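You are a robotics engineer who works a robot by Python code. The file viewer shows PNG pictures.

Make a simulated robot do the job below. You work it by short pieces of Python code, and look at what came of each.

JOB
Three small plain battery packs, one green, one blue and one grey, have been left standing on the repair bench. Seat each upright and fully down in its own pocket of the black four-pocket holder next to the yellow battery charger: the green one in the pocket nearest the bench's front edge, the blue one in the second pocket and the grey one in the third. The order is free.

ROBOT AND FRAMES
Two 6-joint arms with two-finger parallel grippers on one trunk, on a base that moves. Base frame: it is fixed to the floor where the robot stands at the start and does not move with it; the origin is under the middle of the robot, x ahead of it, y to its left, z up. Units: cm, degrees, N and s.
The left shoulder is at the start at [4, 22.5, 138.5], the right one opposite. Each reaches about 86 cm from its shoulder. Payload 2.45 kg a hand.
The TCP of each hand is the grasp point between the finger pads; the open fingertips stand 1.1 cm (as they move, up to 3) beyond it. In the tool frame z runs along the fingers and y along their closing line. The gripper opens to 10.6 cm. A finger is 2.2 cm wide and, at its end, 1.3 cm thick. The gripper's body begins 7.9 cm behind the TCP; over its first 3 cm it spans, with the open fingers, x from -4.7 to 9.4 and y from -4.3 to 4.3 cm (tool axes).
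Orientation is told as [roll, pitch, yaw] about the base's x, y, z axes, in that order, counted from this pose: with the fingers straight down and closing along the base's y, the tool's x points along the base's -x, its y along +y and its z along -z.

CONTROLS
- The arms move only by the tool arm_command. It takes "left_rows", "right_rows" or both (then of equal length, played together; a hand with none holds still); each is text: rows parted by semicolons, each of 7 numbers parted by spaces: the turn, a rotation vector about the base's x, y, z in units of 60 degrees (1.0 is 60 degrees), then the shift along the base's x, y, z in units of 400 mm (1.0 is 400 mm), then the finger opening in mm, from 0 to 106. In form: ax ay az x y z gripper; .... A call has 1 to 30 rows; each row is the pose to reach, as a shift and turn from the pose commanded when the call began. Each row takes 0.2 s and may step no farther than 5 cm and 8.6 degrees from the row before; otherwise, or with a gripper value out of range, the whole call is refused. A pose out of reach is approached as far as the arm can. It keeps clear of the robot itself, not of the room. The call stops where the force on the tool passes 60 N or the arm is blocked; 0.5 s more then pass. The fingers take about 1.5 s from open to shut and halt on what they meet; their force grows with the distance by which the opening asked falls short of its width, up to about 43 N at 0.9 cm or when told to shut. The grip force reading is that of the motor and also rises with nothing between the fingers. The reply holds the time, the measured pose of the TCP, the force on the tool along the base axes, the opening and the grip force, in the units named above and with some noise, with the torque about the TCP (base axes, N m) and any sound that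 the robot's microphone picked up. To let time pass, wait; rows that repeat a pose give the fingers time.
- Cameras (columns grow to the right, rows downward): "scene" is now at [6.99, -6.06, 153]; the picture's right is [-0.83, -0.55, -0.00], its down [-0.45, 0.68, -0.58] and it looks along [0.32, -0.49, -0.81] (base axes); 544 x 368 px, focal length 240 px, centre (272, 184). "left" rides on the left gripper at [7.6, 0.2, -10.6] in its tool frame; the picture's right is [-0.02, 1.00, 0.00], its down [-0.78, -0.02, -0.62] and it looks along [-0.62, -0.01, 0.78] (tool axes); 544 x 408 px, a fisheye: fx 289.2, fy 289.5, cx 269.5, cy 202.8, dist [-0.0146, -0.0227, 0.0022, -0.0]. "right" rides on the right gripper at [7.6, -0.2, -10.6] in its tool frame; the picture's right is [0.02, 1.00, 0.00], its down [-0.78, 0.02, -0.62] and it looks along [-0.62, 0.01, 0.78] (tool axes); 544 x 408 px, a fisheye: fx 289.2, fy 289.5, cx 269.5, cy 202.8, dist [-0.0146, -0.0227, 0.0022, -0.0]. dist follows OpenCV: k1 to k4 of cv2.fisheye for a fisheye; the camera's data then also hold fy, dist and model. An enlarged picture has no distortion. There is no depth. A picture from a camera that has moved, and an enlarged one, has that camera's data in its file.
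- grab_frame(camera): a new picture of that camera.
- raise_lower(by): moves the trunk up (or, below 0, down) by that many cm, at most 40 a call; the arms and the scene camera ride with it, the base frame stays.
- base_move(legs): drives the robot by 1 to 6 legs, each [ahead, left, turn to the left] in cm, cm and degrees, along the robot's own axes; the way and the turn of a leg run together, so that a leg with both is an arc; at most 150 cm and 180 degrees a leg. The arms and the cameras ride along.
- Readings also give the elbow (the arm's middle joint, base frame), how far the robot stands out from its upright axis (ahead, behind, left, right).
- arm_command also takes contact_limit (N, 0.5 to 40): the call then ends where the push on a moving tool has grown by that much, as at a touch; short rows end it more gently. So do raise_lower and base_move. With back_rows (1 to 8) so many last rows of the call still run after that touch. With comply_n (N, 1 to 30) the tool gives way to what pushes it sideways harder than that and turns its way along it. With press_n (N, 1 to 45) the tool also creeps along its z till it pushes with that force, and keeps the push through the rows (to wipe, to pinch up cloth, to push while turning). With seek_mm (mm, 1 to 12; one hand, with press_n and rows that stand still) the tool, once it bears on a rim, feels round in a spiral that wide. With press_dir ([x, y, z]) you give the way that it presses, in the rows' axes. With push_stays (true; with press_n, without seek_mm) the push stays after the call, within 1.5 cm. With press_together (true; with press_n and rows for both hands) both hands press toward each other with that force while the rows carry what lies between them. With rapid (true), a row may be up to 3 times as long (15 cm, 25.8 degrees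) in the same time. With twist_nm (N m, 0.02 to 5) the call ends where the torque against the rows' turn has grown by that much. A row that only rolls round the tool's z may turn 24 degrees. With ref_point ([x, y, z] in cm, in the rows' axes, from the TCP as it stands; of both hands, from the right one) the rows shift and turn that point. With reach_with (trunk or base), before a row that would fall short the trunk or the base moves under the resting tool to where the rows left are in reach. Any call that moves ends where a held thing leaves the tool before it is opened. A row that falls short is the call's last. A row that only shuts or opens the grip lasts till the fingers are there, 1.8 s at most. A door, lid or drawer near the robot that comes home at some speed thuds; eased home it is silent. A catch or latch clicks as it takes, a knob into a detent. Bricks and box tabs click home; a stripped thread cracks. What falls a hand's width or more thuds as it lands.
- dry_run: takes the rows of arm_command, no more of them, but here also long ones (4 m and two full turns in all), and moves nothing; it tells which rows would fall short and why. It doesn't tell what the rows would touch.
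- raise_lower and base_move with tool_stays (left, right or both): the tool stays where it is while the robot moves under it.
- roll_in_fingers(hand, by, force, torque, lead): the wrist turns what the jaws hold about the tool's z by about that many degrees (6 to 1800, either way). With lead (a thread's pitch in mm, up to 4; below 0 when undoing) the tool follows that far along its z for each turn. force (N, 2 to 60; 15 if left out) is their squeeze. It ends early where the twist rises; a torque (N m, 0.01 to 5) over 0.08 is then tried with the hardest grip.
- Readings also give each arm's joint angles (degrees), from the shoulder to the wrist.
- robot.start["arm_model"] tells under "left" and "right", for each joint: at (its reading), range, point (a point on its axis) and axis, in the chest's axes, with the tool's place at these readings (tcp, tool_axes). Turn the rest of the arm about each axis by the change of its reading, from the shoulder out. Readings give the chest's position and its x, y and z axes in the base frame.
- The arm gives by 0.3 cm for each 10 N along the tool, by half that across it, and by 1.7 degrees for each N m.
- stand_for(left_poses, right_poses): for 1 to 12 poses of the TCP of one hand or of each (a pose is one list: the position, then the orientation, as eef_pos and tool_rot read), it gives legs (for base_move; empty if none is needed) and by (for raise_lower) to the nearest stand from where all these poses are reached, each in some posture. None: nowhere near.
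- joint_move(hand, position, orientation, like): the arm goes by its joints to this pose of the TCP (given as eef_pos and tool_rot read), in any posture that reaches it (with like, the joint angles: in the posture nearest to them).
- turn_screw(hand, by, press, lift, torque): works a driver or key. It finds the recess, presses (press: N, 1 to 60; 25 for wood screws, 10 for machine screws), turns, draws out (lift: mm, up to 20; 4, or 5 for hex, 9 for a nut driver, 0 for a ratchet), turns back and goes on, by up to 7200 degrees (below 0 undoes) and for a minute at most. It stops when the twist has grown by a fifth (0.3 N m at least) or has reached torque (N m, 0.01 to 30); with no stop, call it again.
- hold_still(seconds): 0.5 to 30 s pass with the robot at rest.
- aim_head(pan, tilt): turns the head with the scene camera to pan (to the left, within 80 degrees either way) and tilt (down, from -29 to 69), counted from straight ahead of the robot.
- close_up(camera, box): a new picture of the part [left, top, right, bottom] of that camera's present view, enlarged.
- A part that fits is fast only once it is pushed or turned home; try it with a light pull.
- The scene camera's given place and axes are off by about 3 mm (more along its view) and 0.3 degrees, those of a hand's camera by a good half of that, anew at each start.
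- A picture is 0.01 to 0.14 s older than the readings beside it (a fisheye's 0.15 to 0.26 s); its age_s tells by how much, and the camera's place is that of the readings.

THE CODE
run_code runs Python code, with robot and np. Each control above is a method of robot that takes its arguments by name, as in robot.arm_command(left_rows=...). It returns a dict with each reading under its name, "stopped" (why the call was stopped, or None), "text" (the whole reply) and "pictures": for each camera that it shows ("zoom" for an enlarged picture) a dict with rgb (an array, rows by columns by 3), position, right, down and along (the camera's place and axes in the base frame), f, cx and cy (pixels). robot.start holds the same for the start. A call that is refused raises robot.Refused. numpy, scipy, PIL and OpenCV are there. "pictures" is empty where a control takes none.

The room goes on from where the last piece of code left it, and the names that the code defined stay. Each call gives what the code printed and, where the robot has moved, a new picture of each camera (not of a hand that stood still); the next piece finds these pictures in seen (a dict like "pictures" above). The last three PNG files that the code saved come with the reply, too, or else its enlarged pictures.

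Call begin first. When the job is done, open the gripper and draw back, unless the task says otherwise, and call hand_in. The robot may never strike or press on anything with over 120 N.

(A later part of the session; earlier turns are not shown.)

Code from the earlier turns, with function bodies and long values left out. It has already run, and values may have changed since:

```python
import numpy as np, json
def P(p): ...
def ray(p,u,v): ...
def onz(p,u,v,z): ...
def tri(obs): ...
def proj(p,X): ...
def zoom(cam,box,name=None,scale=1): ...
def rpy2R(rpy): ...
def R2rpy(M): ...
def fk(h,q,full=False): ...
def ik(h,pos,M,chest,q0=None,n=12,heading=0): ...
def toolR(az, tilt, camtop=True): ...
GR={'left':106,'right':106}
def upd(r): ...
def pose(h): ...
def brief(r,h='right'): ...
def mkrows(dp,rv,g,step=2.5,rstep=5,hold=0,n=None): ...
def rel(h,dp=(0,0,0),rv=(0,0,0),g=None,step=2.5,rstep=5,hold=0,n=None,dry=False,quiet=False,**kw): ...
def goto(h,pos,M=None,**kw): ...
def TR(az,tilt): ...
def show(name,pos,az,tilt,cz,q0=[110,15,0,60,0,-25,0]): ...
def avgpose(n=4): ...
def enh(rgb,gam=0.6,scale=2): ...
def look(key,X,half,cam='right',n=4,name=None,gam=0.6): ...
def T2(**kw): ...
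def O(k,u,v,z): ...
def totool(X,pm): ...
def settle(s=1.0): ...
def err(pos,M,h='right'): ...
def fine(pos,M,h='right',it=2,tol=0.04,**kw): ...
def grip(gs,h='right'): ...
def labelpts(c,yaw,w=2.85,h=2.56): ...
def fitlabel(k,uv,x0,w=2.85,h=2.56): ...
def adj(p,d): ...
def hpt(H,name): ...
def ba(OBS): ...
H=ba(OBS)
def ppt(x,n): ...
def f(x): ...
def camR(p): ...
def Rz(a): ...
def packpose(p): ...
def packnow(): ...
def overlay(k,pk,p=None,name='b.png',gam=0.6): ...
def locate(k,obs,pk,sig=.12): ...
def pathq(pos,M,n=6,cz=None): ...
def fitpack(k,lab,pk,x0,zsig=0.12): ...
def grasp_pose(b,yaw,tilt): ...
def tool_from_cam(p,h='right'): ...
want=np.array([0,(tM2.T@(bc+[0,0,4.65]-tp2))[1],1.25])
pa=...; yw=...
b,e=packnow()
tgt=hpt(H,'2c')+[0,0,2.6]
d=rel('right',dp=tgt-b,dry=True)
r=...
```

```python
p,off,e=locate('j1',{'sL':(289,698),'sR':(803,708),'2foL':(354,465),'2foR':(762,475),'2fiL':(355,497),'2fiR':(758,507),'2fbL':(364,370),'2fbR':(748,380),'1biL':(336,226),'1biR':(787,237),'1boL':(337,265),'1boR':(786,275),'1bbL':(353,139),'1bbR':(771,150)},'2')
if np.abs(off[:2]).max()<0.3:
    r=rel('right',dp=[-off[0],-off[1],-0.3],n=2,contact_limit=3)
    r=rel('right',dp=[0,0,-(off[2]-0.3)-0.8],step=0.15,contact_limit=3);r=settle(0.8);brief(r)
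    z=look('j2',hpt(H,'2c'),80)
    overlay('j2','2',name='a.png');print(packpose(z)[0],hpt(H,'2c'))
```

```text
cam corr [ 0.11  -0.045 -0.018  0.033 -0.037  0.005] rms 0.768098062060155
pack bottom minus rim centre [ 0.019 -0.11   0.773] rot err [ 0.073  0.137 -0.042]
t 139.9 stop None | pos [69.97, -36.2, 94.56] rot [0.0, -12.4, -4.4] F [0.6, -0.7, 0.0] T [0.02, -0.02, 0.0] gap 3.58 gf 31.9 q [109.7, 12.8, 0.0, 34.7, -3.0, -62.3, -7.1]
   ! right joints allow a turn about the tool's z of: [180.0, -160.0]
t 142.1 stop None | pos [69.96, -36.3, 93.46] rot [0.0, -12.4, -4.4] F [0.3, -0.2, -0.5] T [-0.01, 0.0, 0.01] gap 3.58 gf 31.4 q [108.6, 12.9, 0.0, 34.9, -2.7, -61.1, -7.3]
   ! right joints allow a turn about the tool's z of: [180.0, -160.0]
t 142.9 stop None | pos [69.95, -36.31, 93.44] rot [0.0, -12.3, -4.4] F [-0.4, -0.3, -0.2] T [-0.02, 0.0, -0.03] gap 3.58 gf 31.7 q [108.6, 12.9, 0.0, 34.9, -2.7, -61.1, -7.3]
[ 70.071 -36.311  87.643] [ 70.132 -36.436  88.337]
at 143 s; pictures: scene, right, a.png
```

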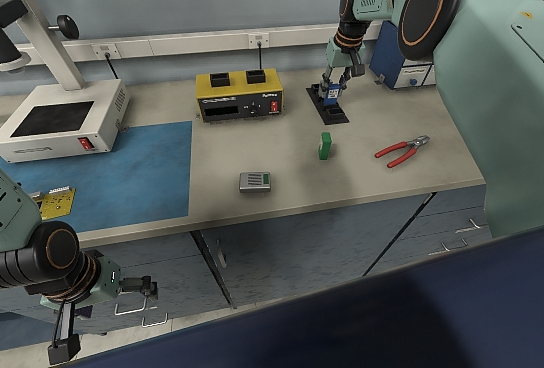

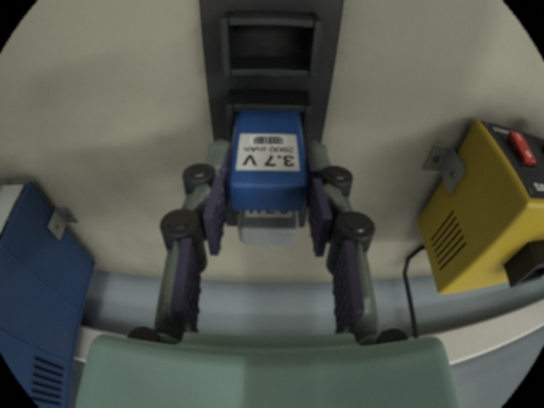

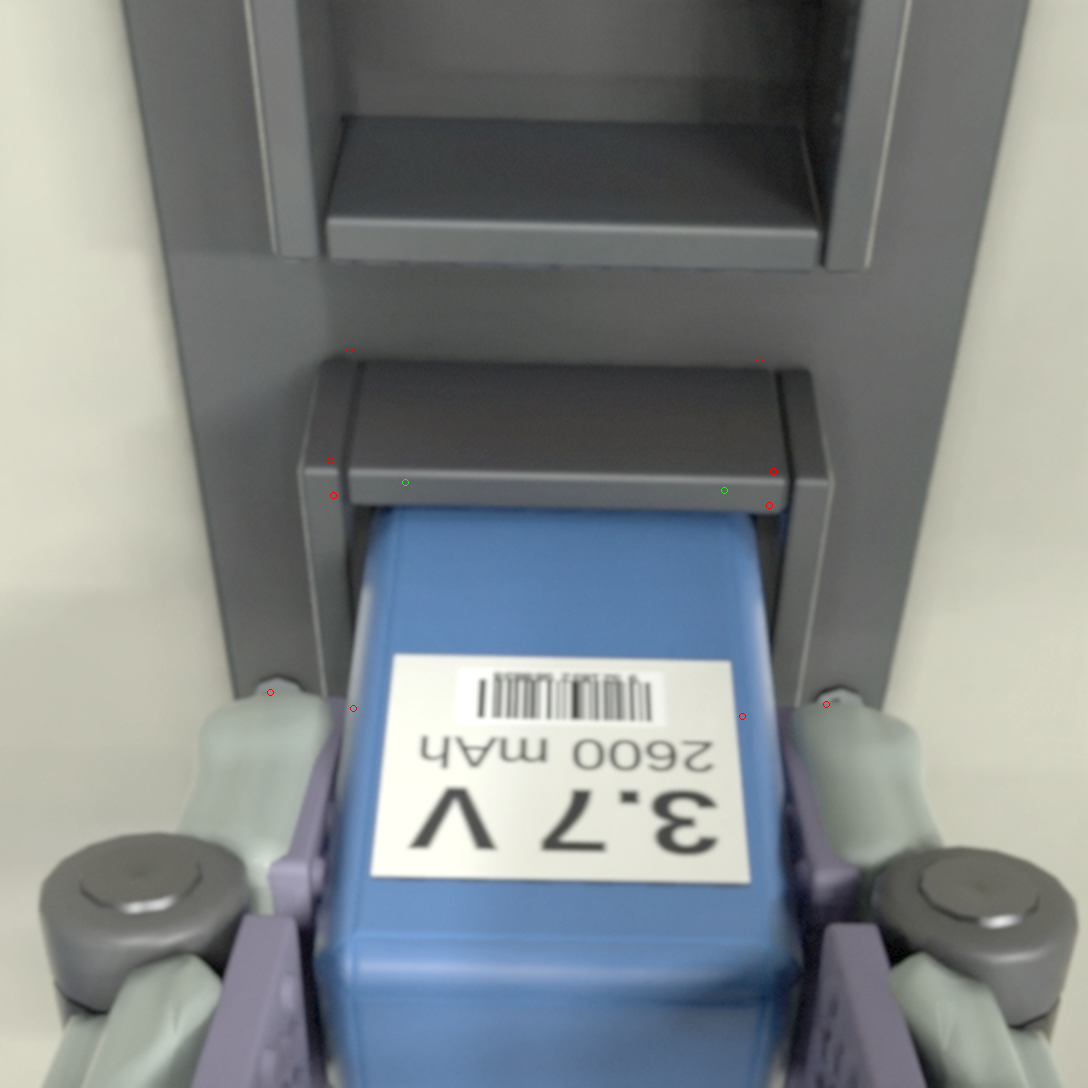

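```python
r=rel('right',dp=[0,0,-1.6],step=0.12,contact_limit=4);r=settle(0.8);brief(r)
r=rel('right',dp=[0,0,-0.2],n=2,contact_limit=10);r=settle(1.0);brief(r)
z=look('j3',hpt(H,'2c'),80)
overlay('j3','2',name='a.png');print(packpose(z)[0],hpt(H,'2c'))
```

```text
t 146.2 stop stopped in row 14 (right hand): the force on the tool changed by as much as was asked; the commanded pose now lies on the row's line, as far along as the tool got | pos [70.08, -36.09, 92.21] rot [0.0, -12.3, -4.4] F [-0.2, 0.0, -0.1] T [0.0, 0.02, 0.03] gap 3.58 gf 31.7 q [107.5, 12.8, 0.0, 34.8, -2.5, -60.1, -7.2]
   ! right joints allow a turn about the tool's z of: [180.0, -160.0]
   ! stopped in row 14 (right hand): the force on the tool changed by as much as was asked; the commanded pose now lies on the row's line, as far along as the tool got
t 147.0 stop None | pos [70.07, -36.1, 92.21] rot [0.0, -12.3, -4.4] F [-0.9, 0.0, 1.0] T [0.03, -0.03, -0.03] gap 3.58 gf 31.2 q [107.5, 12.8, 0.0, 34.8, -2.4, -60.1, -7.2]
t 148.1 stop None | pos [70.04, -36.05, 92.2] rot [-0.1, -12.5, -4.4] F [0.4, -1.6, 4.7] T [0.01, 0.0, 0.0] gap 3.58 gf 31.6 q [107.7, 12.8, 0.0, 35.2, -2.5, -59.7, -7.1]
   ! right joints allow a turn about the tool's z of: [180.0, -160.0]
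t 149.1 stop None | pos [70.04, -36.05, 92.2] rot [-0.1, -12.5, -4.4] F [-0.2, 0.5, 5.0] T [0.0, 0.02, -0.01] gap 3.58 gf 31.8 q [107.6, 12.8, 0.0, 35.1, -2.5, -59.7, -7.2]
[ 70.013 -36.223  86.371] [ 70.132 -36.436  88.337]
at 149 s; pictures: scene, right, a.png
```

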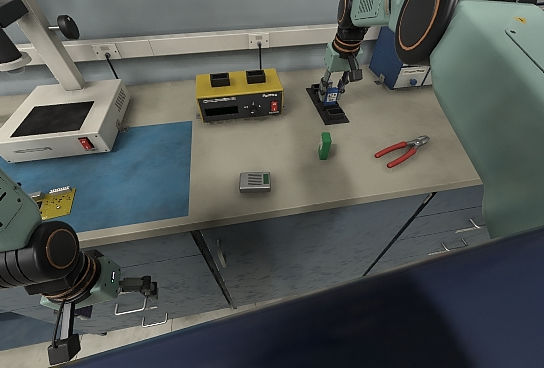

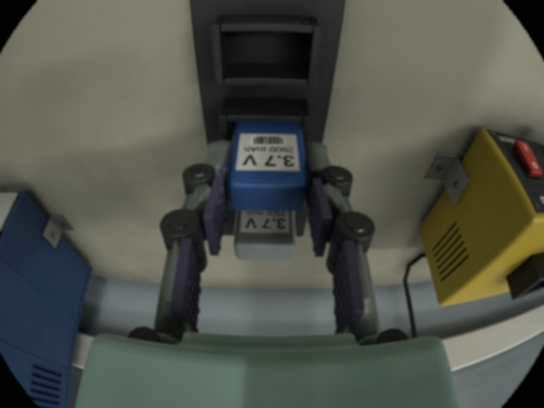

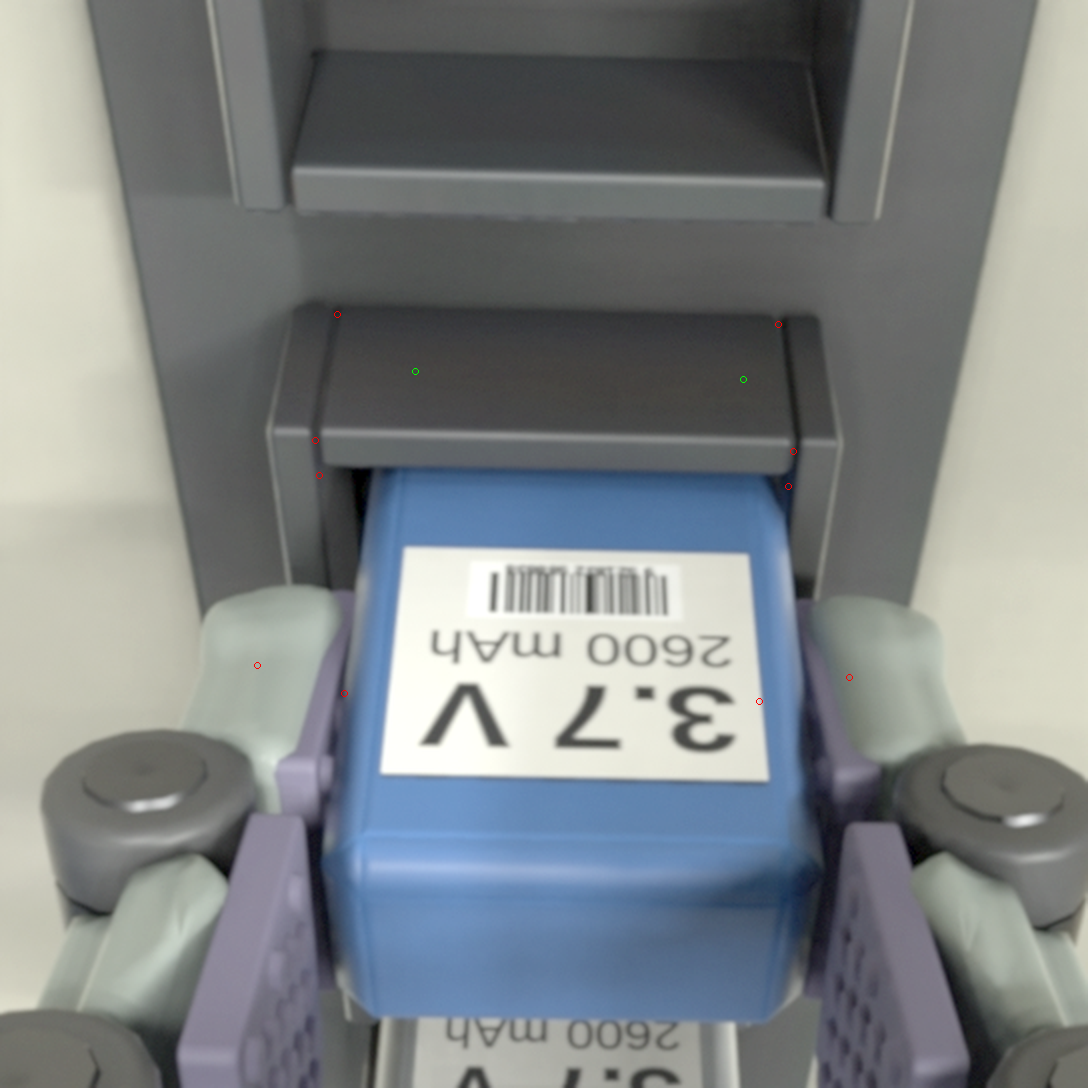

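```python
r=rel('right',dp=[0,-0.05,0.15],n=2)
r=grip([33,37,42,50,62,62])
Mn=pose('right')[1]
r=rel('right',dp=-7*Mn[:,2],step=0.8)
r=rel('right',dp=[-7,0.5,1],step=1.5);settle(0.5)
z=look('d2',hpt(H,'2c')+[1,0,1.5],75,name='a.png')
g=[O('g1',*uv,92.3) for uv in [(250,585),(320,603),(236,776),(166,764)]];print(g,np.mean(g,0))
dv=(g[3]-g[0])+(g[2]-g[1]);print('long axis az',np.degrees(np.arctan2(dv[1],dv[0])))
```

```text
t 149.5 stop None | pos [70.04, -36.07, 92.21] rot [0.0, -12.5, -4.4] F [-0.1, 1.4, 1.3] T [0.05, -0.04, 0.02] gap 3.58 gf 31.8 q [107.7, 12.8, 0.0, 35.3, -2.4, -59.7, -7.3]
   ! right joints allow a turn about the tool's z of: [180.0, -160.0]
t 151.7 stop None | pos [69.9, -36.28, 92.06] rot [0.0, -12.4, -4.4] F [0.5, 0.5, 0.3] T [0.0, 0.0, -0.01] gap 6.2 gf 0.1 q [107.8, 13.0, 0.0, 35.5, -2.5, -59.5, -7.4]
   ! right joints allow a turn about the tool's z of: [180.0, -160.0]
t 154.0 stop None | pos [68.59, -36.15, 99.04] rot [-0.1, -12.5, -4.3] F [-0.1, -0.4, 0.5] T [0.0, 0.0, 0.03] gap 6.2 gf 0.1 q [118.3, 13.4, 0.0, 43.2, -5.2, -62.1, -6.2]
   ! right joints allow a turn about the tool's z of: [170.0, -160.0]
t 155.6 stop None | pos [61.48, -35.77, 100.04] rot [0.0, -12.5, -4.3] F [-0.4, -0.4, -0.2] T [-0.04, 0.0, -0.02] gap 6.2 gf 0.1 q [135.6, 16.9, 0.0, 73.2, -13.3, -49.2, -1.2]
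   ! right joints allow a turn about the tool's z of: [170.0, -170.0]
[array([ 48.902, -26.637,  92.3  ]), array([ 49.274, -25.373,  92.3  ]), array([ 52.267, -26.15 ,  92.3  ]), array([ 51.947, -27.506,  92.3  ])] [ 50.598 -26.416  92.3  ]
long axis az -15.248572475935934
at 156 s; pictures: scene, right, a.png
```

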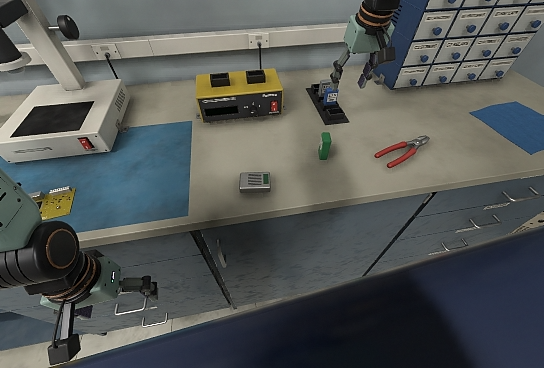

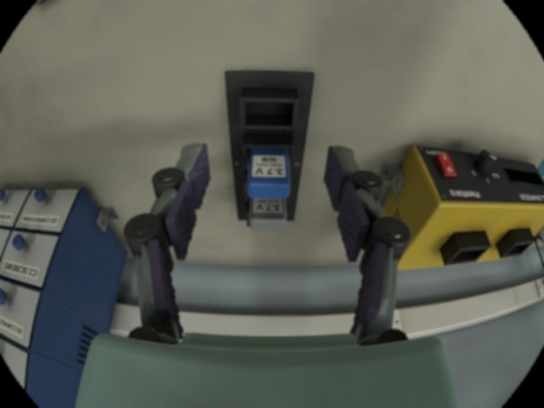

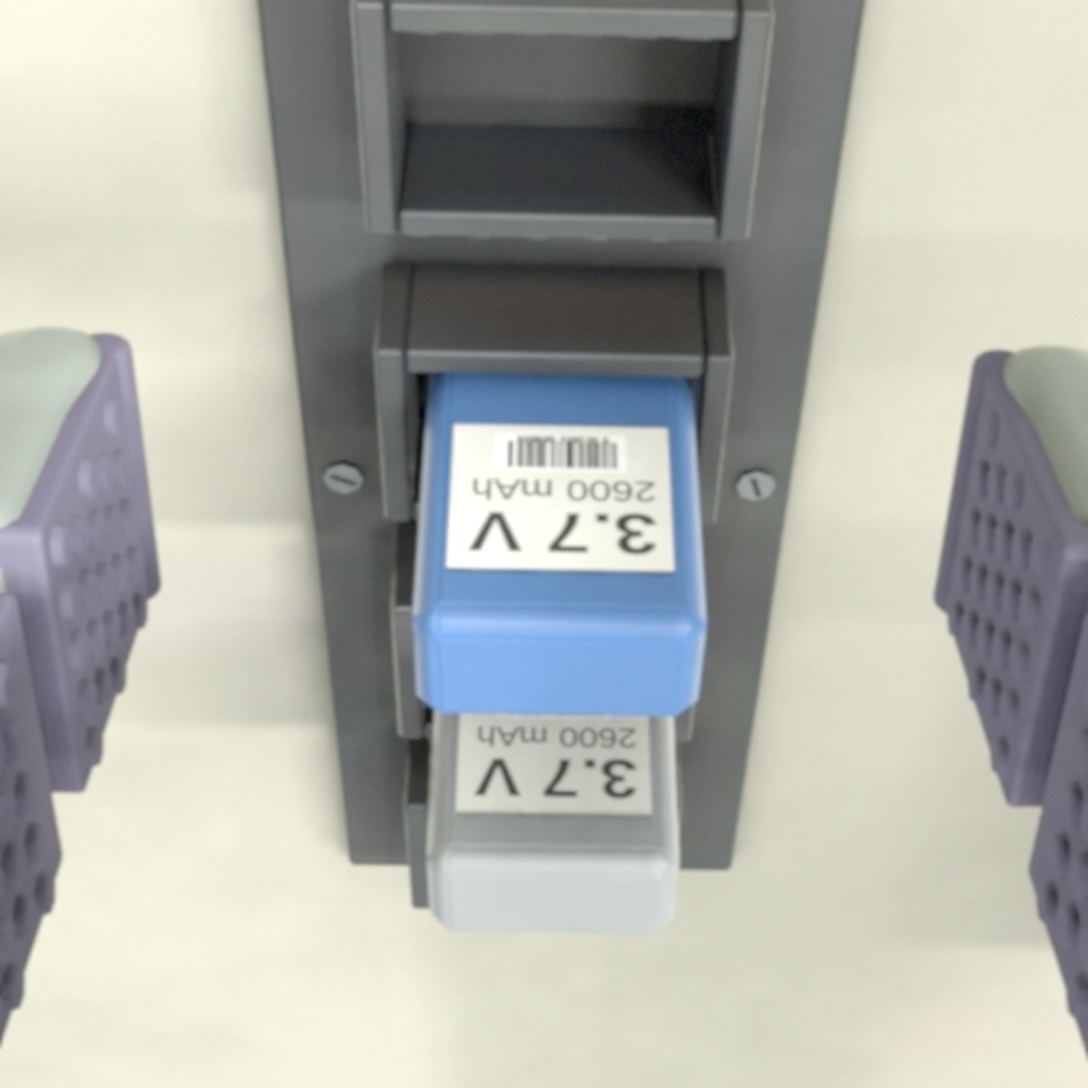

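```python
Mn=TR(-105.2,8); Gn,_=grasp_pose(np.array([50.6,-26.4,86.05]),-105.2,8)
r=goto('right',[52,-28,100],TR(-30,8),step=1.2,rstep=3)
pathq(Gn-6*Mn[:,2],Mn,4)
d=goto('right',Gn-6*Mn[:,2],Mn,dry=True)
if 'short' not in d['text']:
    r=goto('right',Gn-6*Mn[:,2],Mn,rstep=3,hold=2);settle(0.8)
    z=look('nA',[50.6,-26.4,89.5],80,name='a.png',gam=0.7)
```

```text
t 158.7 stop None | pos [52.22, -27.99, 100.23] rot [-0.4, -7.9, -30.1] F [0.1, 0.6, 0.1] T [-0.01, 0.01, 0.01] gap 6.2 gf 0.1 q [148.4, 7.1, 0.0, 97.9, -14.2, -44.1, 35.7]
   ! right joints allow a turn about the tool's z of: [130.0, -200.0]
   [array([147.5,   4.4,   0. ,  97.7, -13.8, -45.3,  55.7])]
   [array([146.2,   2.3,   0. ,  96.7, -12.9, -47.1,  74.9])]
   [array([144.7,   0.8,   0. ,  95.4, -11.5, -49.4,  93.5])]
   [array([143.2,  -0.1,   0. ,  94. ,  -9.8, -51.7, 111.5])]
every row is in reach
t 164.4 stop None | pos [50.88, -25.28, 97.73] rot [0.2, -8.1, -104.9] F [1.1, 0.2, 0.4] T [0.01, 0.01, 0.0] gap 6.2 gf 0.1 q [143.2, -0.4, 0.0, 94.5, -9.8, -51.0, 111.4]
   ! right joints allow a turn about the tool's z of: [60.0, -280.0]
at 165 s; pictures: scene, right, a.png
```

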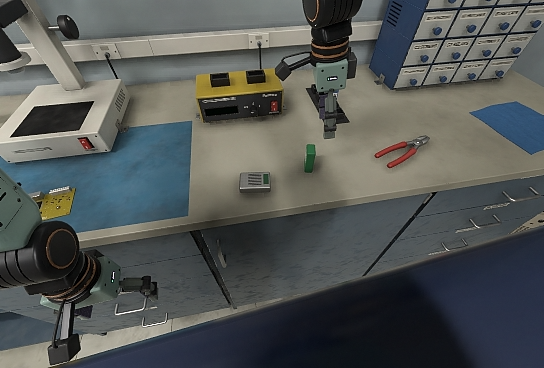

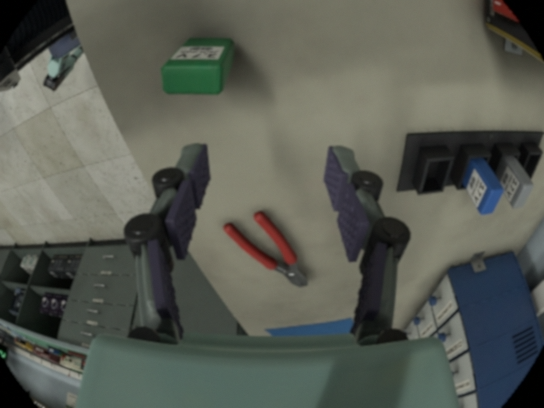

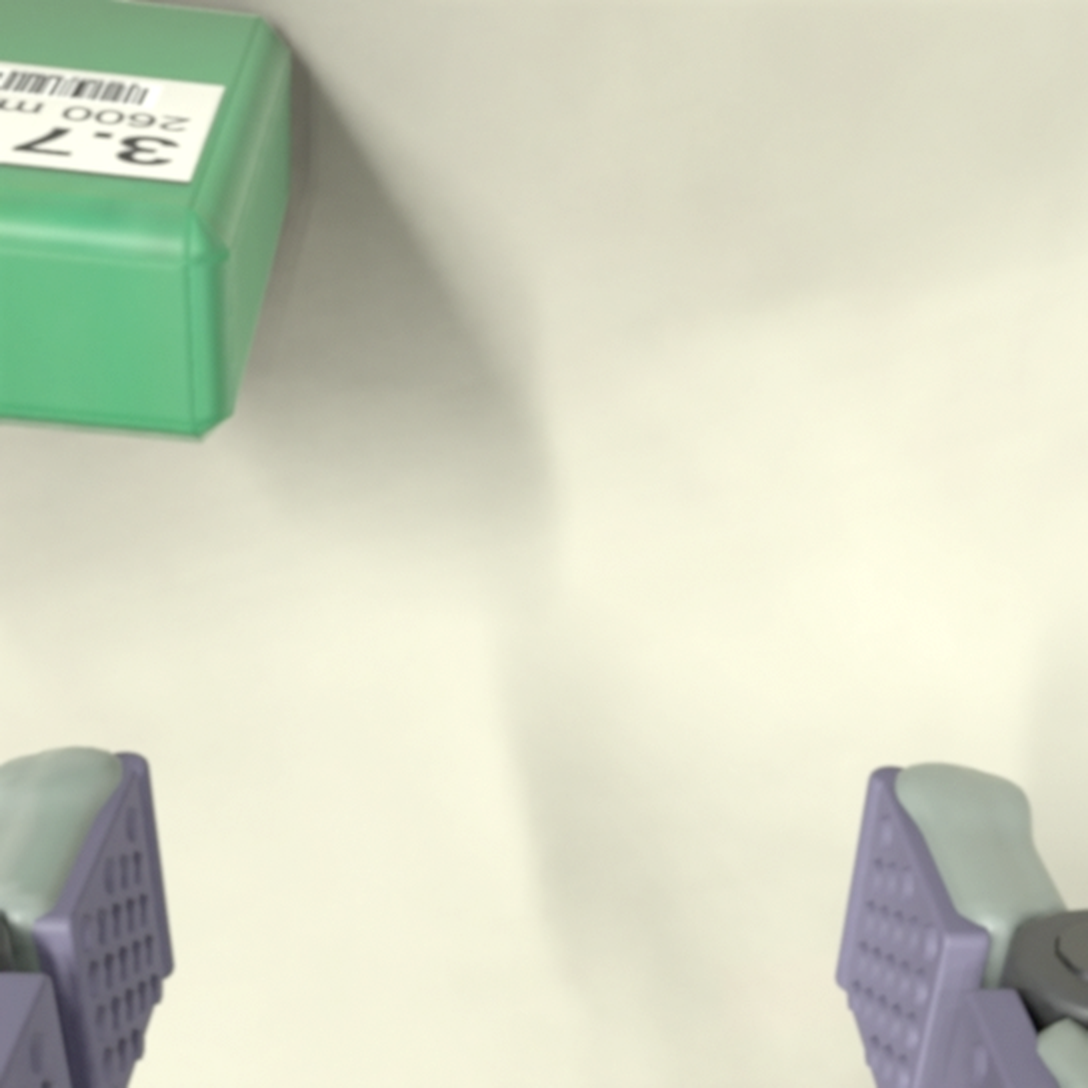

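```python
p1=robot.grab_frame(camera='right')['pictures']['right']
c=onz(p1,195,76,92.3);print('top centre',c)
settle(2.0)
p2=robot.grab_frame(camera='right')['pictures']['right']
def gcen(p):
    a=p['rgb'].astype(int)[:140,100:300]; m=(a[...,1]-a[...,0]>30)&(a[...,1]-a[...,2]>15); return np.argwhere(m).mean(0),m.sum()
print(gcen(p1),gcen(p2))
z=look('nB',c-[0,0,2.5],65,name='a.png',gam=0.7)
z=look('nBs',[56,-28,88],75,cam='scene',name='b.png',gam=0.8)
```

```text
top centre [ 47.503 -20.854  92.3  ]
(array([76.496, 92.315]), np.int64(1850)) (array([75.885, 92.817]), np.int64(1910))
at 167 s; pictures: scene, a.png, b.png
```

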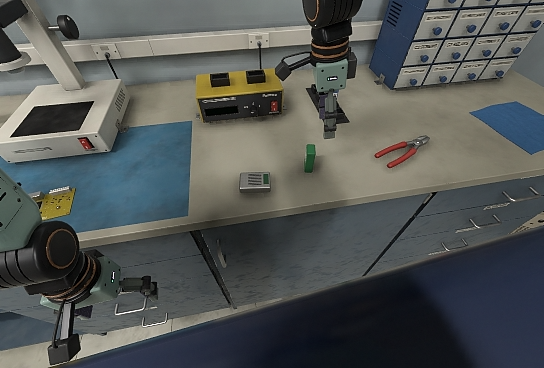

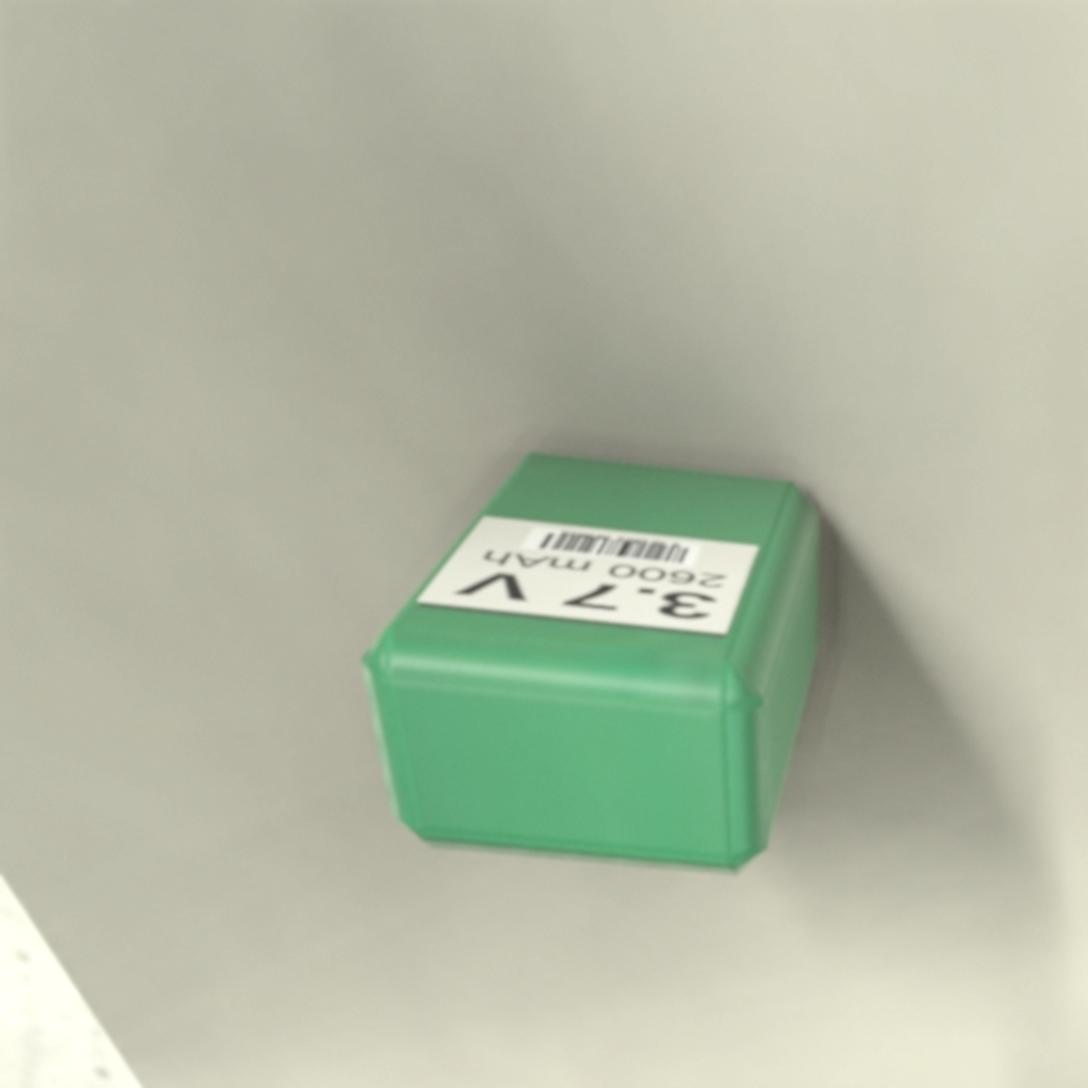

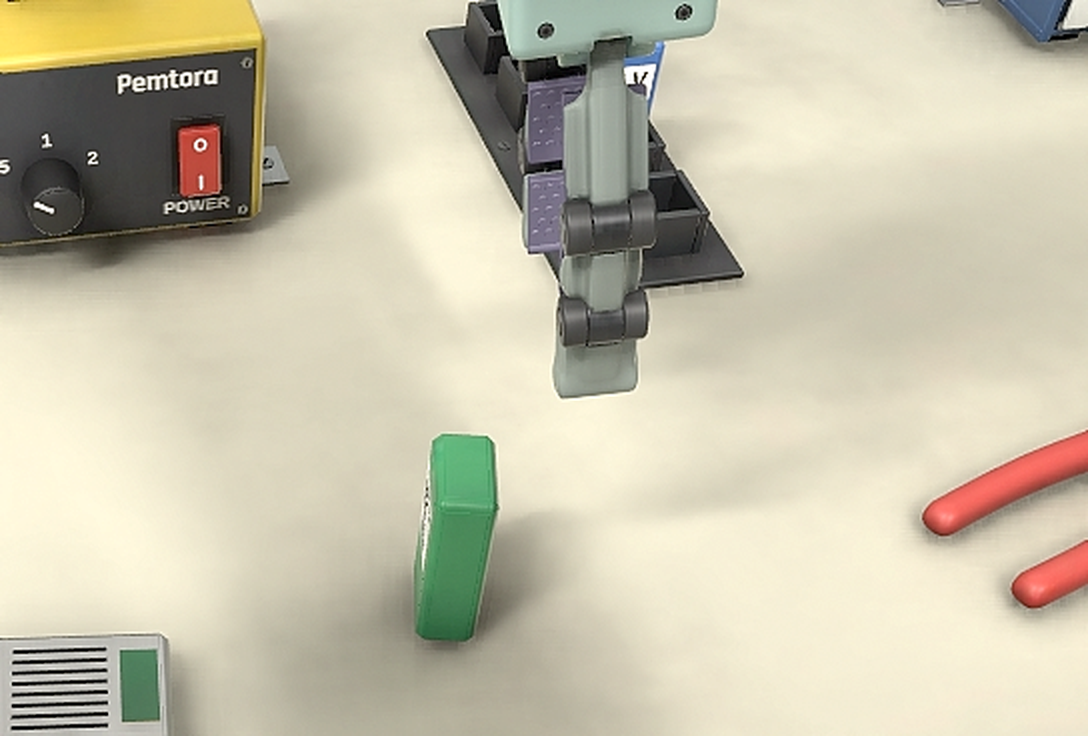

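```python
b,yw,_=fitpack('nB',[(484,516),(758,546),(726,633),(417,601)],{'tbL':(428,842),'tbR':(738,871),'bfL':(532,452),'bfR':(792,481)},[47.7,-20,90.2,-108])
Gn,Mn=grasp_pose(b,yw,8);print(Gn)
pathq(Gn-5.5*Mn[:,2],Mn,2);pathq(Gn,Mn,1)
d=goto('right',Gn-5.5*Mn[:,2],Mn,dry=True)
if 'short' not in d['text']:
    GR['right']=68
    r=goto('right',Gn-5.5*Mn[:,2],Mn,step=0.6,contact_limit=3);settle(0.8)
    z=look('nC',b+[0,0,3.5],80,name='a.png',gam=0.7)
```

```text
label [  47.571  -20.052   90.252 -108.917   -0.04    -0.107    0.   ] rms 0.9362139761573923 bottom centre [ 47.227 -21.055  86.077]
[ 47.359 -20.916  91.964]
   [array([145.2,  -5.2,   0. ,  98.2,  -4.4, -49.6, 112.6])]
   [array([147.2, -10.4,   0. , 101.5,   1.9, -48.6, 113. ])]
   [array([140.9,  -9.2,   0. , 103.1,  -0.2, -40.8, 114.7])]
every row is in reach
t 170.2 stop None | pos [47.49, -20.23, 97.42] rot [0.3, -7.8, -109.4] F [0.4, 0.2, 0.3] T [-0.04, -0.02, 0.0] gap 6.8 gf 0.0 q [147.3, -10.2, 0.0, 101.7, 1.9, -48.3, 113.4]
   ! right joints allow a turn about the tool's z of: [60.0, -280.0]
at 171 s; pictures: scene, right, a.png
```

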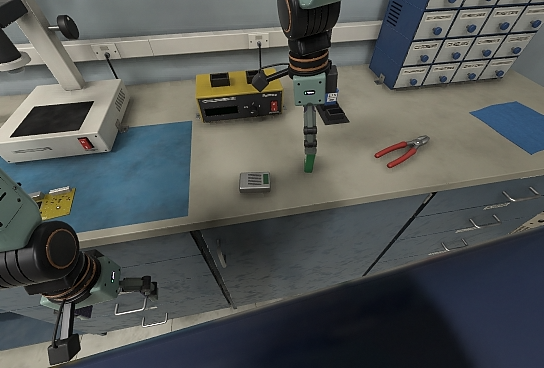

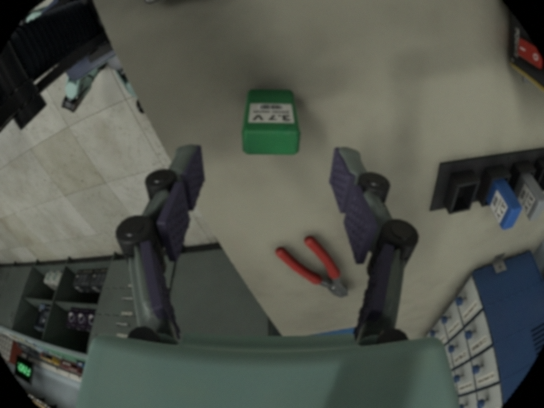

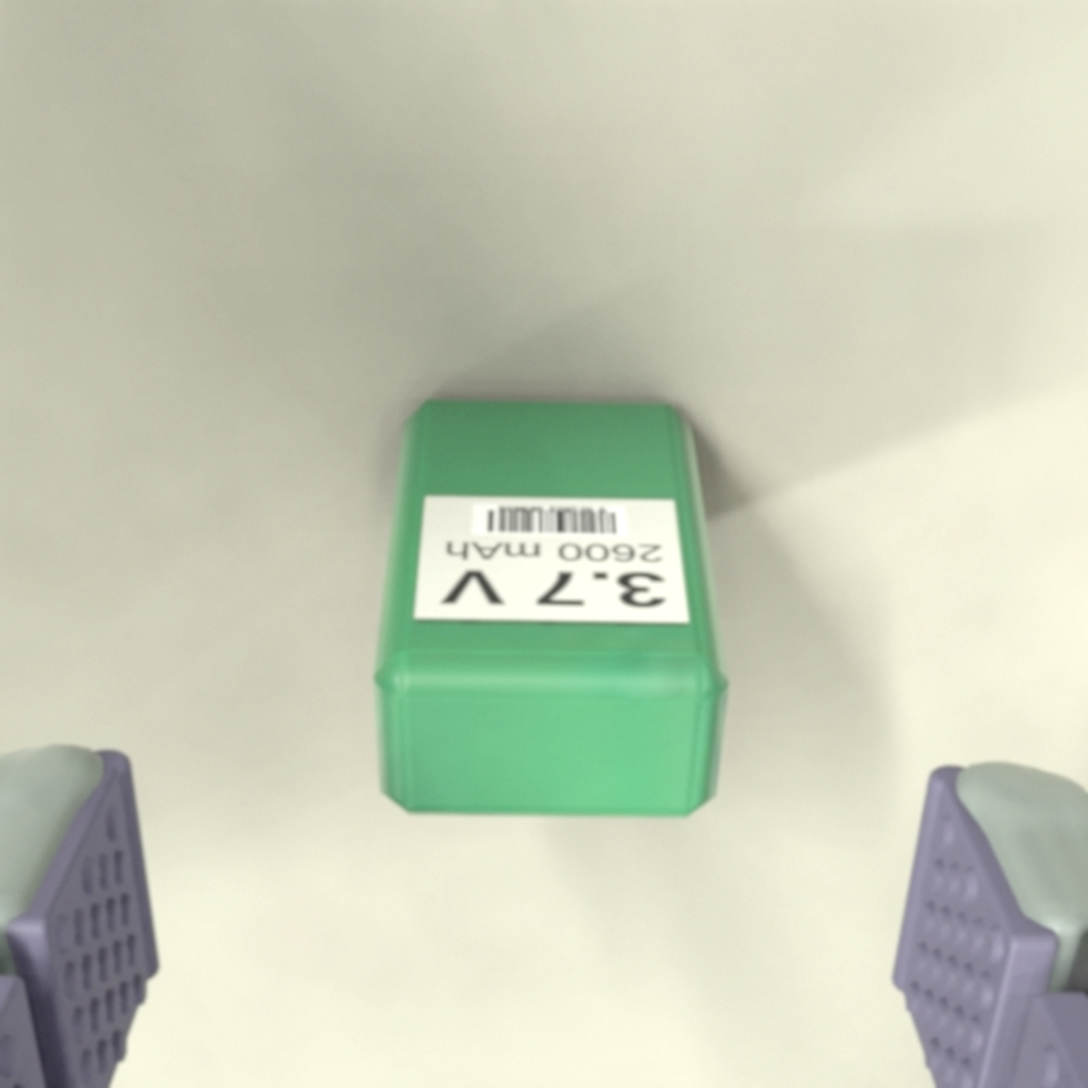

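```python
b,yw,pa=fitpack('nC',[(425,494),(675,500),(690,623),(414,618)],{'tbL':(410,812),'tbR':(690,816),'bfL':(428,400),'bfR':(671,404)},[47.6,-20,90.2,-108.9])
tp,tM=tool_from_cam(pa); print('pad point in tool',tM.T@(b+[0,0,4.65]-tp),'tool',R2rpy(tM))
dp=(b+[0,0,4.65]-tp)-tM@want; dyaw=yw-R2rpy(tM)[2]; print(dp,dyaw)
r=rel('right',dp=dp,rv=[0,0,dyaw],step=0.45,contact_limit=3);settle(0.8)
z=look('nD',b+[0,0,3.3],95,name='a.png',gam=0.7)
```

```text
label [  47.636  -20.081   90.221 -109.085   -0.011   -0.044    0.   ] rms 0.5891816096890494 bottom centre [ 47.289 -21.083  86.045]
pad point in tool [-0.149  0.081  6.754] tool [   0.172   -7.666 -109.312]
[-0.099 -0.9   -5.434] 0.2268958564030612
t 174.1 stop None | pos [47.44, -21.08, 91.87] rot [0.2, -7.7, -109.4] F [-0.2, -0.1, 0.9] T [0.01, 0.04, 0.02] gap 6.8 gf 0.1 q [140.6, -8.4, 0.0, 103.0, -1.0, -40.4, 115.3]
   ! right joints allow a turn about the tool's z of: [50.0, -280.0]
at 175 s; pictures: scene, right, a.png
```

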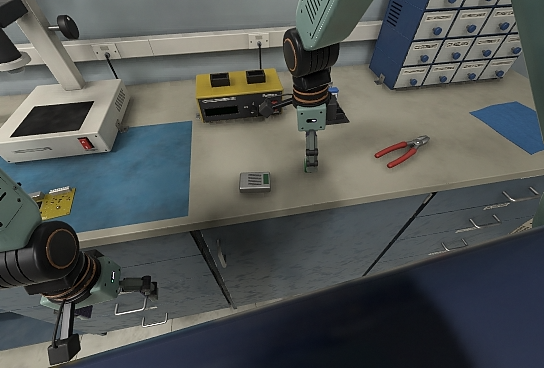

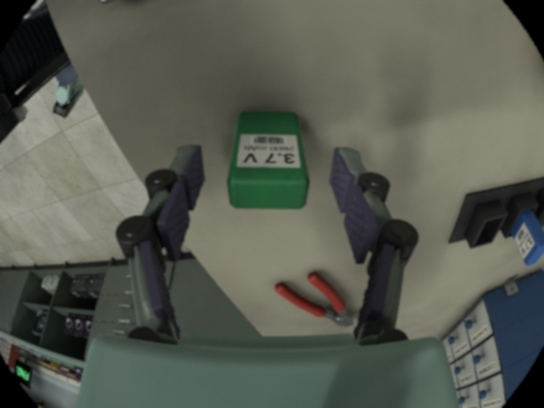

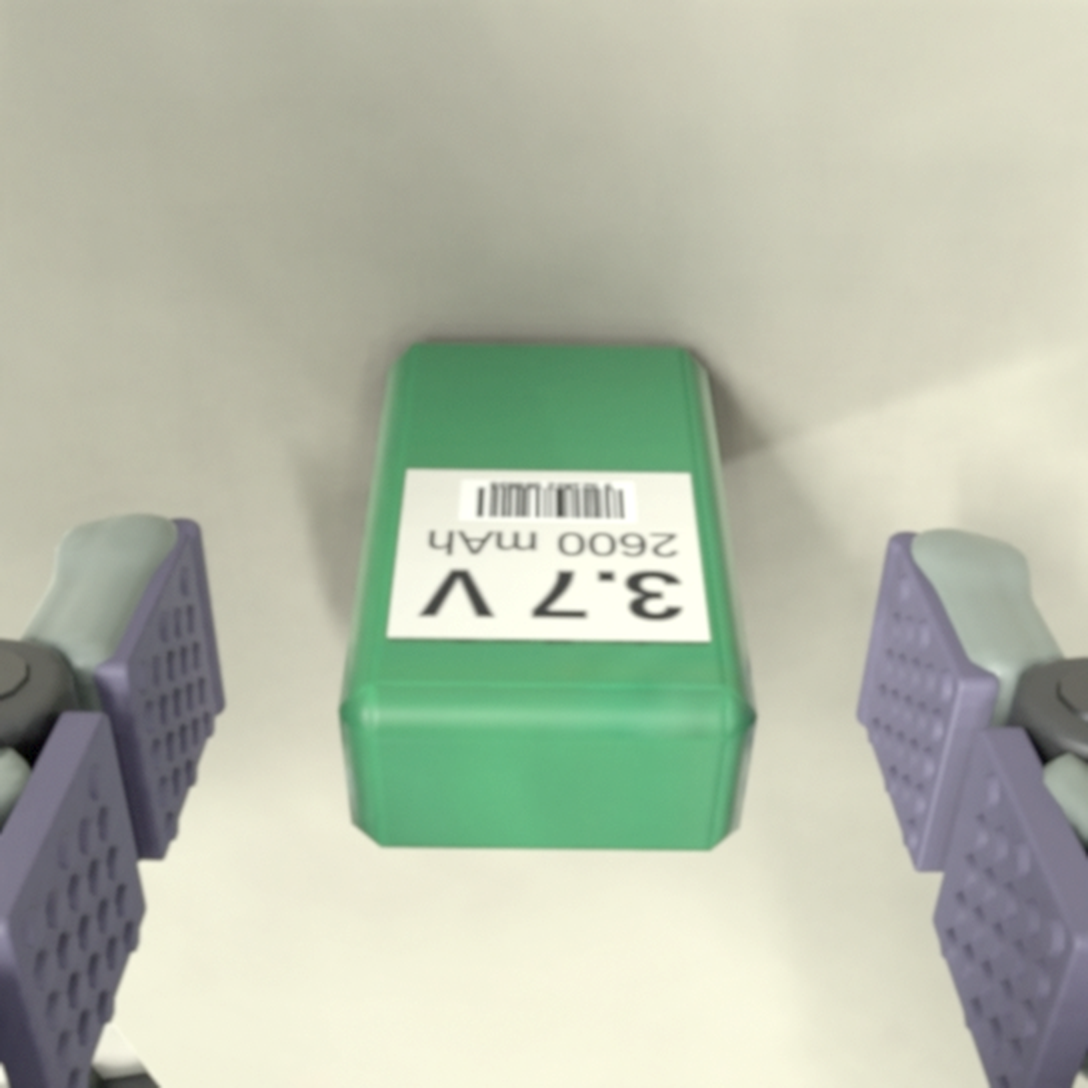

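```python
r=rel('right',dp=0.05*tM[:,1],g=46,hold=4)
r=grip([41,37,33,28,28,28])
r=settle(0.8);brief(r)
z=look('nE',b+[0,0,3.3],95,name='a.png',gam=0.7)
```

```text
t 176.4 stop None | pos [47.43, -21.08, 91.87] rot [0.1, -7.6, -108.8] F [-0.1, 0.2, 0.3] T [0.02, 0.02, -0.01] gap 4.62 gf 0.1 q [140.7, -8.4, 0.0, 103.1, -1.0, -40.3, 114.8]
   ! right joints allow a turn about the tool's z of: [50.0, -280.0]
t 178.2 stop None | pos [47.44, -21.07, 91.88] rot [0.1, -7.7, -108.8] F [-0.1, -0.3, 0.6] T [0.02, -0.01, 0.0] gap 3.58 gf 31.8 q [140.7, -8.4, 0.0, 103.0, -1.0, -40.3, 114.8]
   ! right joints allow a turn about the tool's z of: [50.0, -280.0]
t 179.0 stop None | pos [47.44, -21.07, 91.88] rot [0.1, -7.7, -108.8] F [0.0, -0.7, 0.1] T [0.04, -0.02, 0.01] gap 3.58 gf 32.4 q [140.7, -8.4, 0.0, 103.0, -1.0, -40.3, 114.8]
at 179 s; pictures: scene, right, a.png
```

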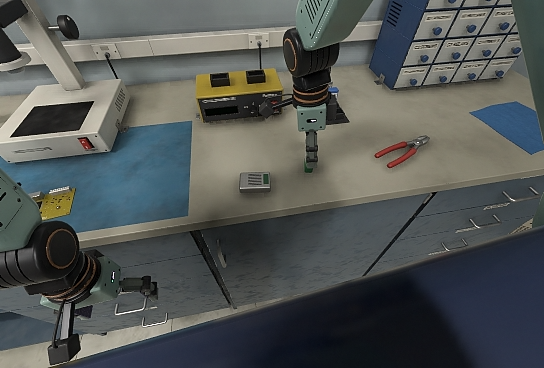

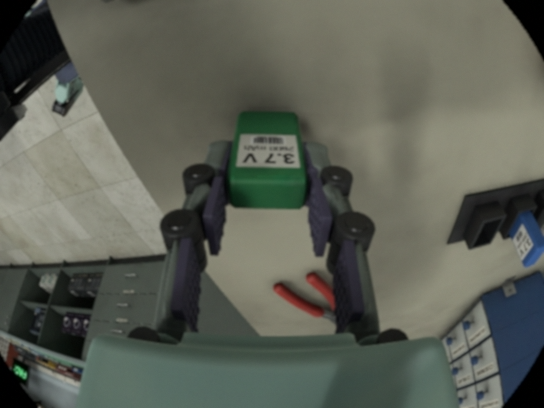

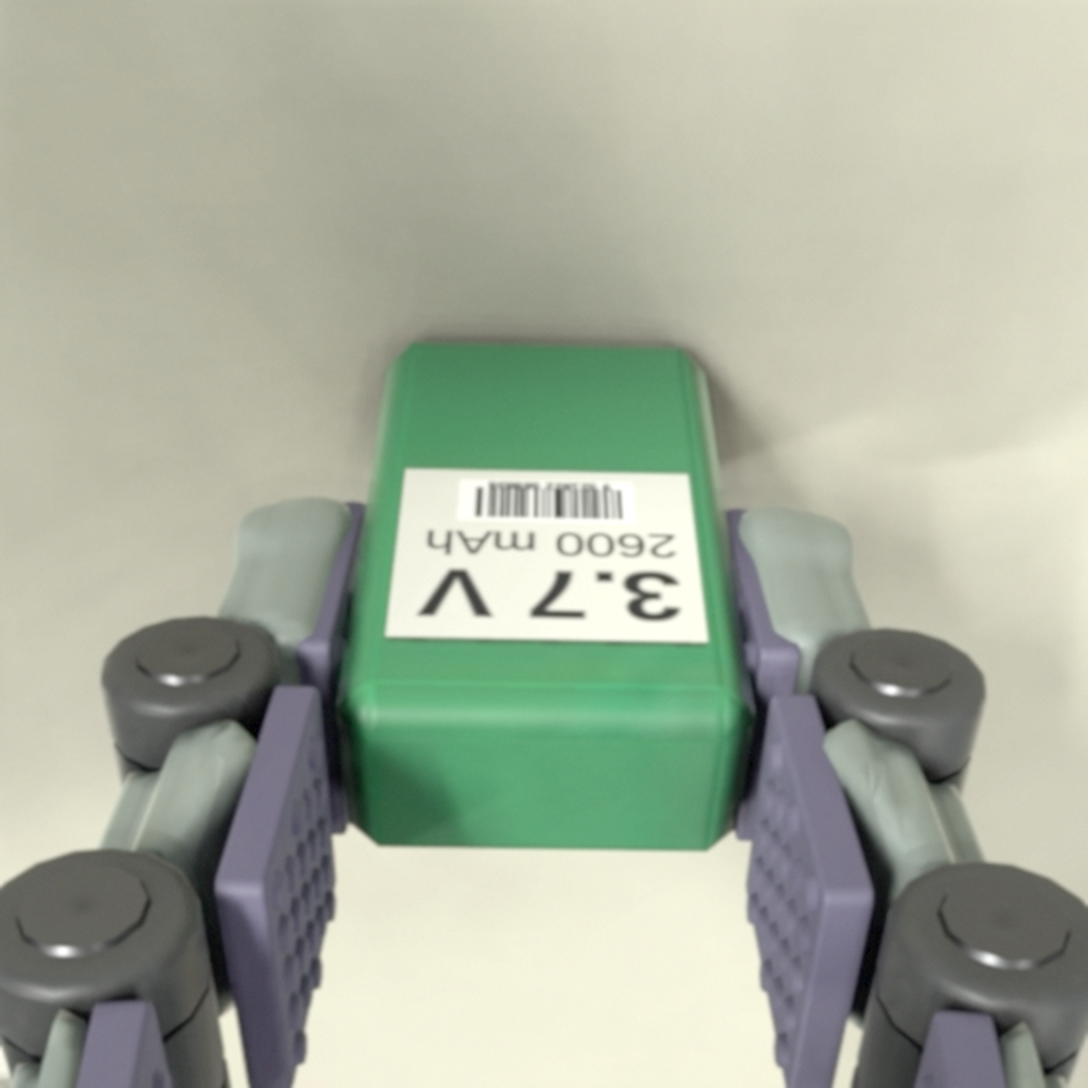

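```python
b,yw,pa=fitpack('nE',[(405,467),(689,473),(708,643),(386,636)],{'tbL':(380,844),'tbR':(708,850),'bfL':(415,342),'bfR':(683,349)},[47.6,-20,90.2,-108.9])
INH=(camR(pa).T@(b-pa['position']), camR(pa).T@Rz(yw))
r=rel('right',dp=[0,0,6],step=0.8)
r=rel('right',dp=[7,-12,0],rv=[0,0,H[2]-yw],rstep=3.6);settle(0.6)
b,e=packnow(); print(b,e); tgt=hpt(H,'1c')+[0,0,2.6]
d=rel('right',dp=tgt-b,dry=True)
if 'short' not in d['text'] and abs(e[2]-H[2])<1.5:
    r=rel('right',dp=tgt-b,step=0.6,hold=2); settle(0.6); print(packnow())
    r=rel('right',dp=[0,0,-1.5],step=0.4,contact_limit=3);settle(1)
    z=look('k1',hpt(H,'1c')+[0,0,0],85)
    overlay('k1','1',name='a.png');print(packpose(z)[0],hpt(H,'1c'))
```

```text
label [  47.619  -20.023   90.175 -108.927   -0.039   -0.004   -0.   ] rms 0.7801366099917193 bottom centre [ 47.275 -21.026  86.   ]
t 181.2 stop None | pos [47.66, -21.03, 97.83] rot [0.1, -7.6, -108.8] F [0.6, 0.5, -1.2] T [0.01, 0.01, 0.0] gap 3.58 gf 31.4 q [147.8, -8.4, 0.0, 101.8, -0.2, -48.6, 113.2]
   ! right joints allow a turn about the tool's z of: [50.0, -280.0]
t 187.4 stop None | pos [54.67, -33.17, 97.88] rot [0.2, -7.7, -5.0] F [-0.1, 0.0, -1.2] T [-0.02, -0.01, -0.04] gap 3.58 gf 31.7 q [143.1, 17.3, 0.0, 90.8, -18.2, -44.7, 5.6]
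   ! right joints allow a turn about the tool's z of: [160.0, -170.0]
[ 54.495 -33.248  92.165] [ 0.003  0.091 -5.009]
every row is in reach
t 192.2 stop None | pos [65.33, -35.95, 96.72] rot [0.0, -8.0, -4.5] F [0.6, -0.5, 0.4] T [-0.02, 0.02, 0.0] gap 3.58 gf 31.6 q [121.6, 14.3, 0.0, 53.3, -7.2, -59.7, -5.1]
   ! right joints allow a turn about the tool's z of: [170.0, -160.0]
(array([ 65.093, -35.879,  90.92 ]), array([-0.057, -0.453, -4.591]))
t 194.1 stop None | pos [65.16, -35.93, 95.08] rot [0.0, -8.1, -4.5] F [0.0, 0.8, -1.4] T [-0.04, 0.0, 0.01] gap 3.58 gf 31.9 q [120.7, 14.4, 0.0, 54.5, -7.1, -57.6, -5.1]
   ! right joints allow a turn about the tool's z of: [170.0, -160.0]
[ 65.088 -35.964  89.423] [ 65.168 -36.043  88.337]
at 195 s; pictures: scene, right, a.png
```

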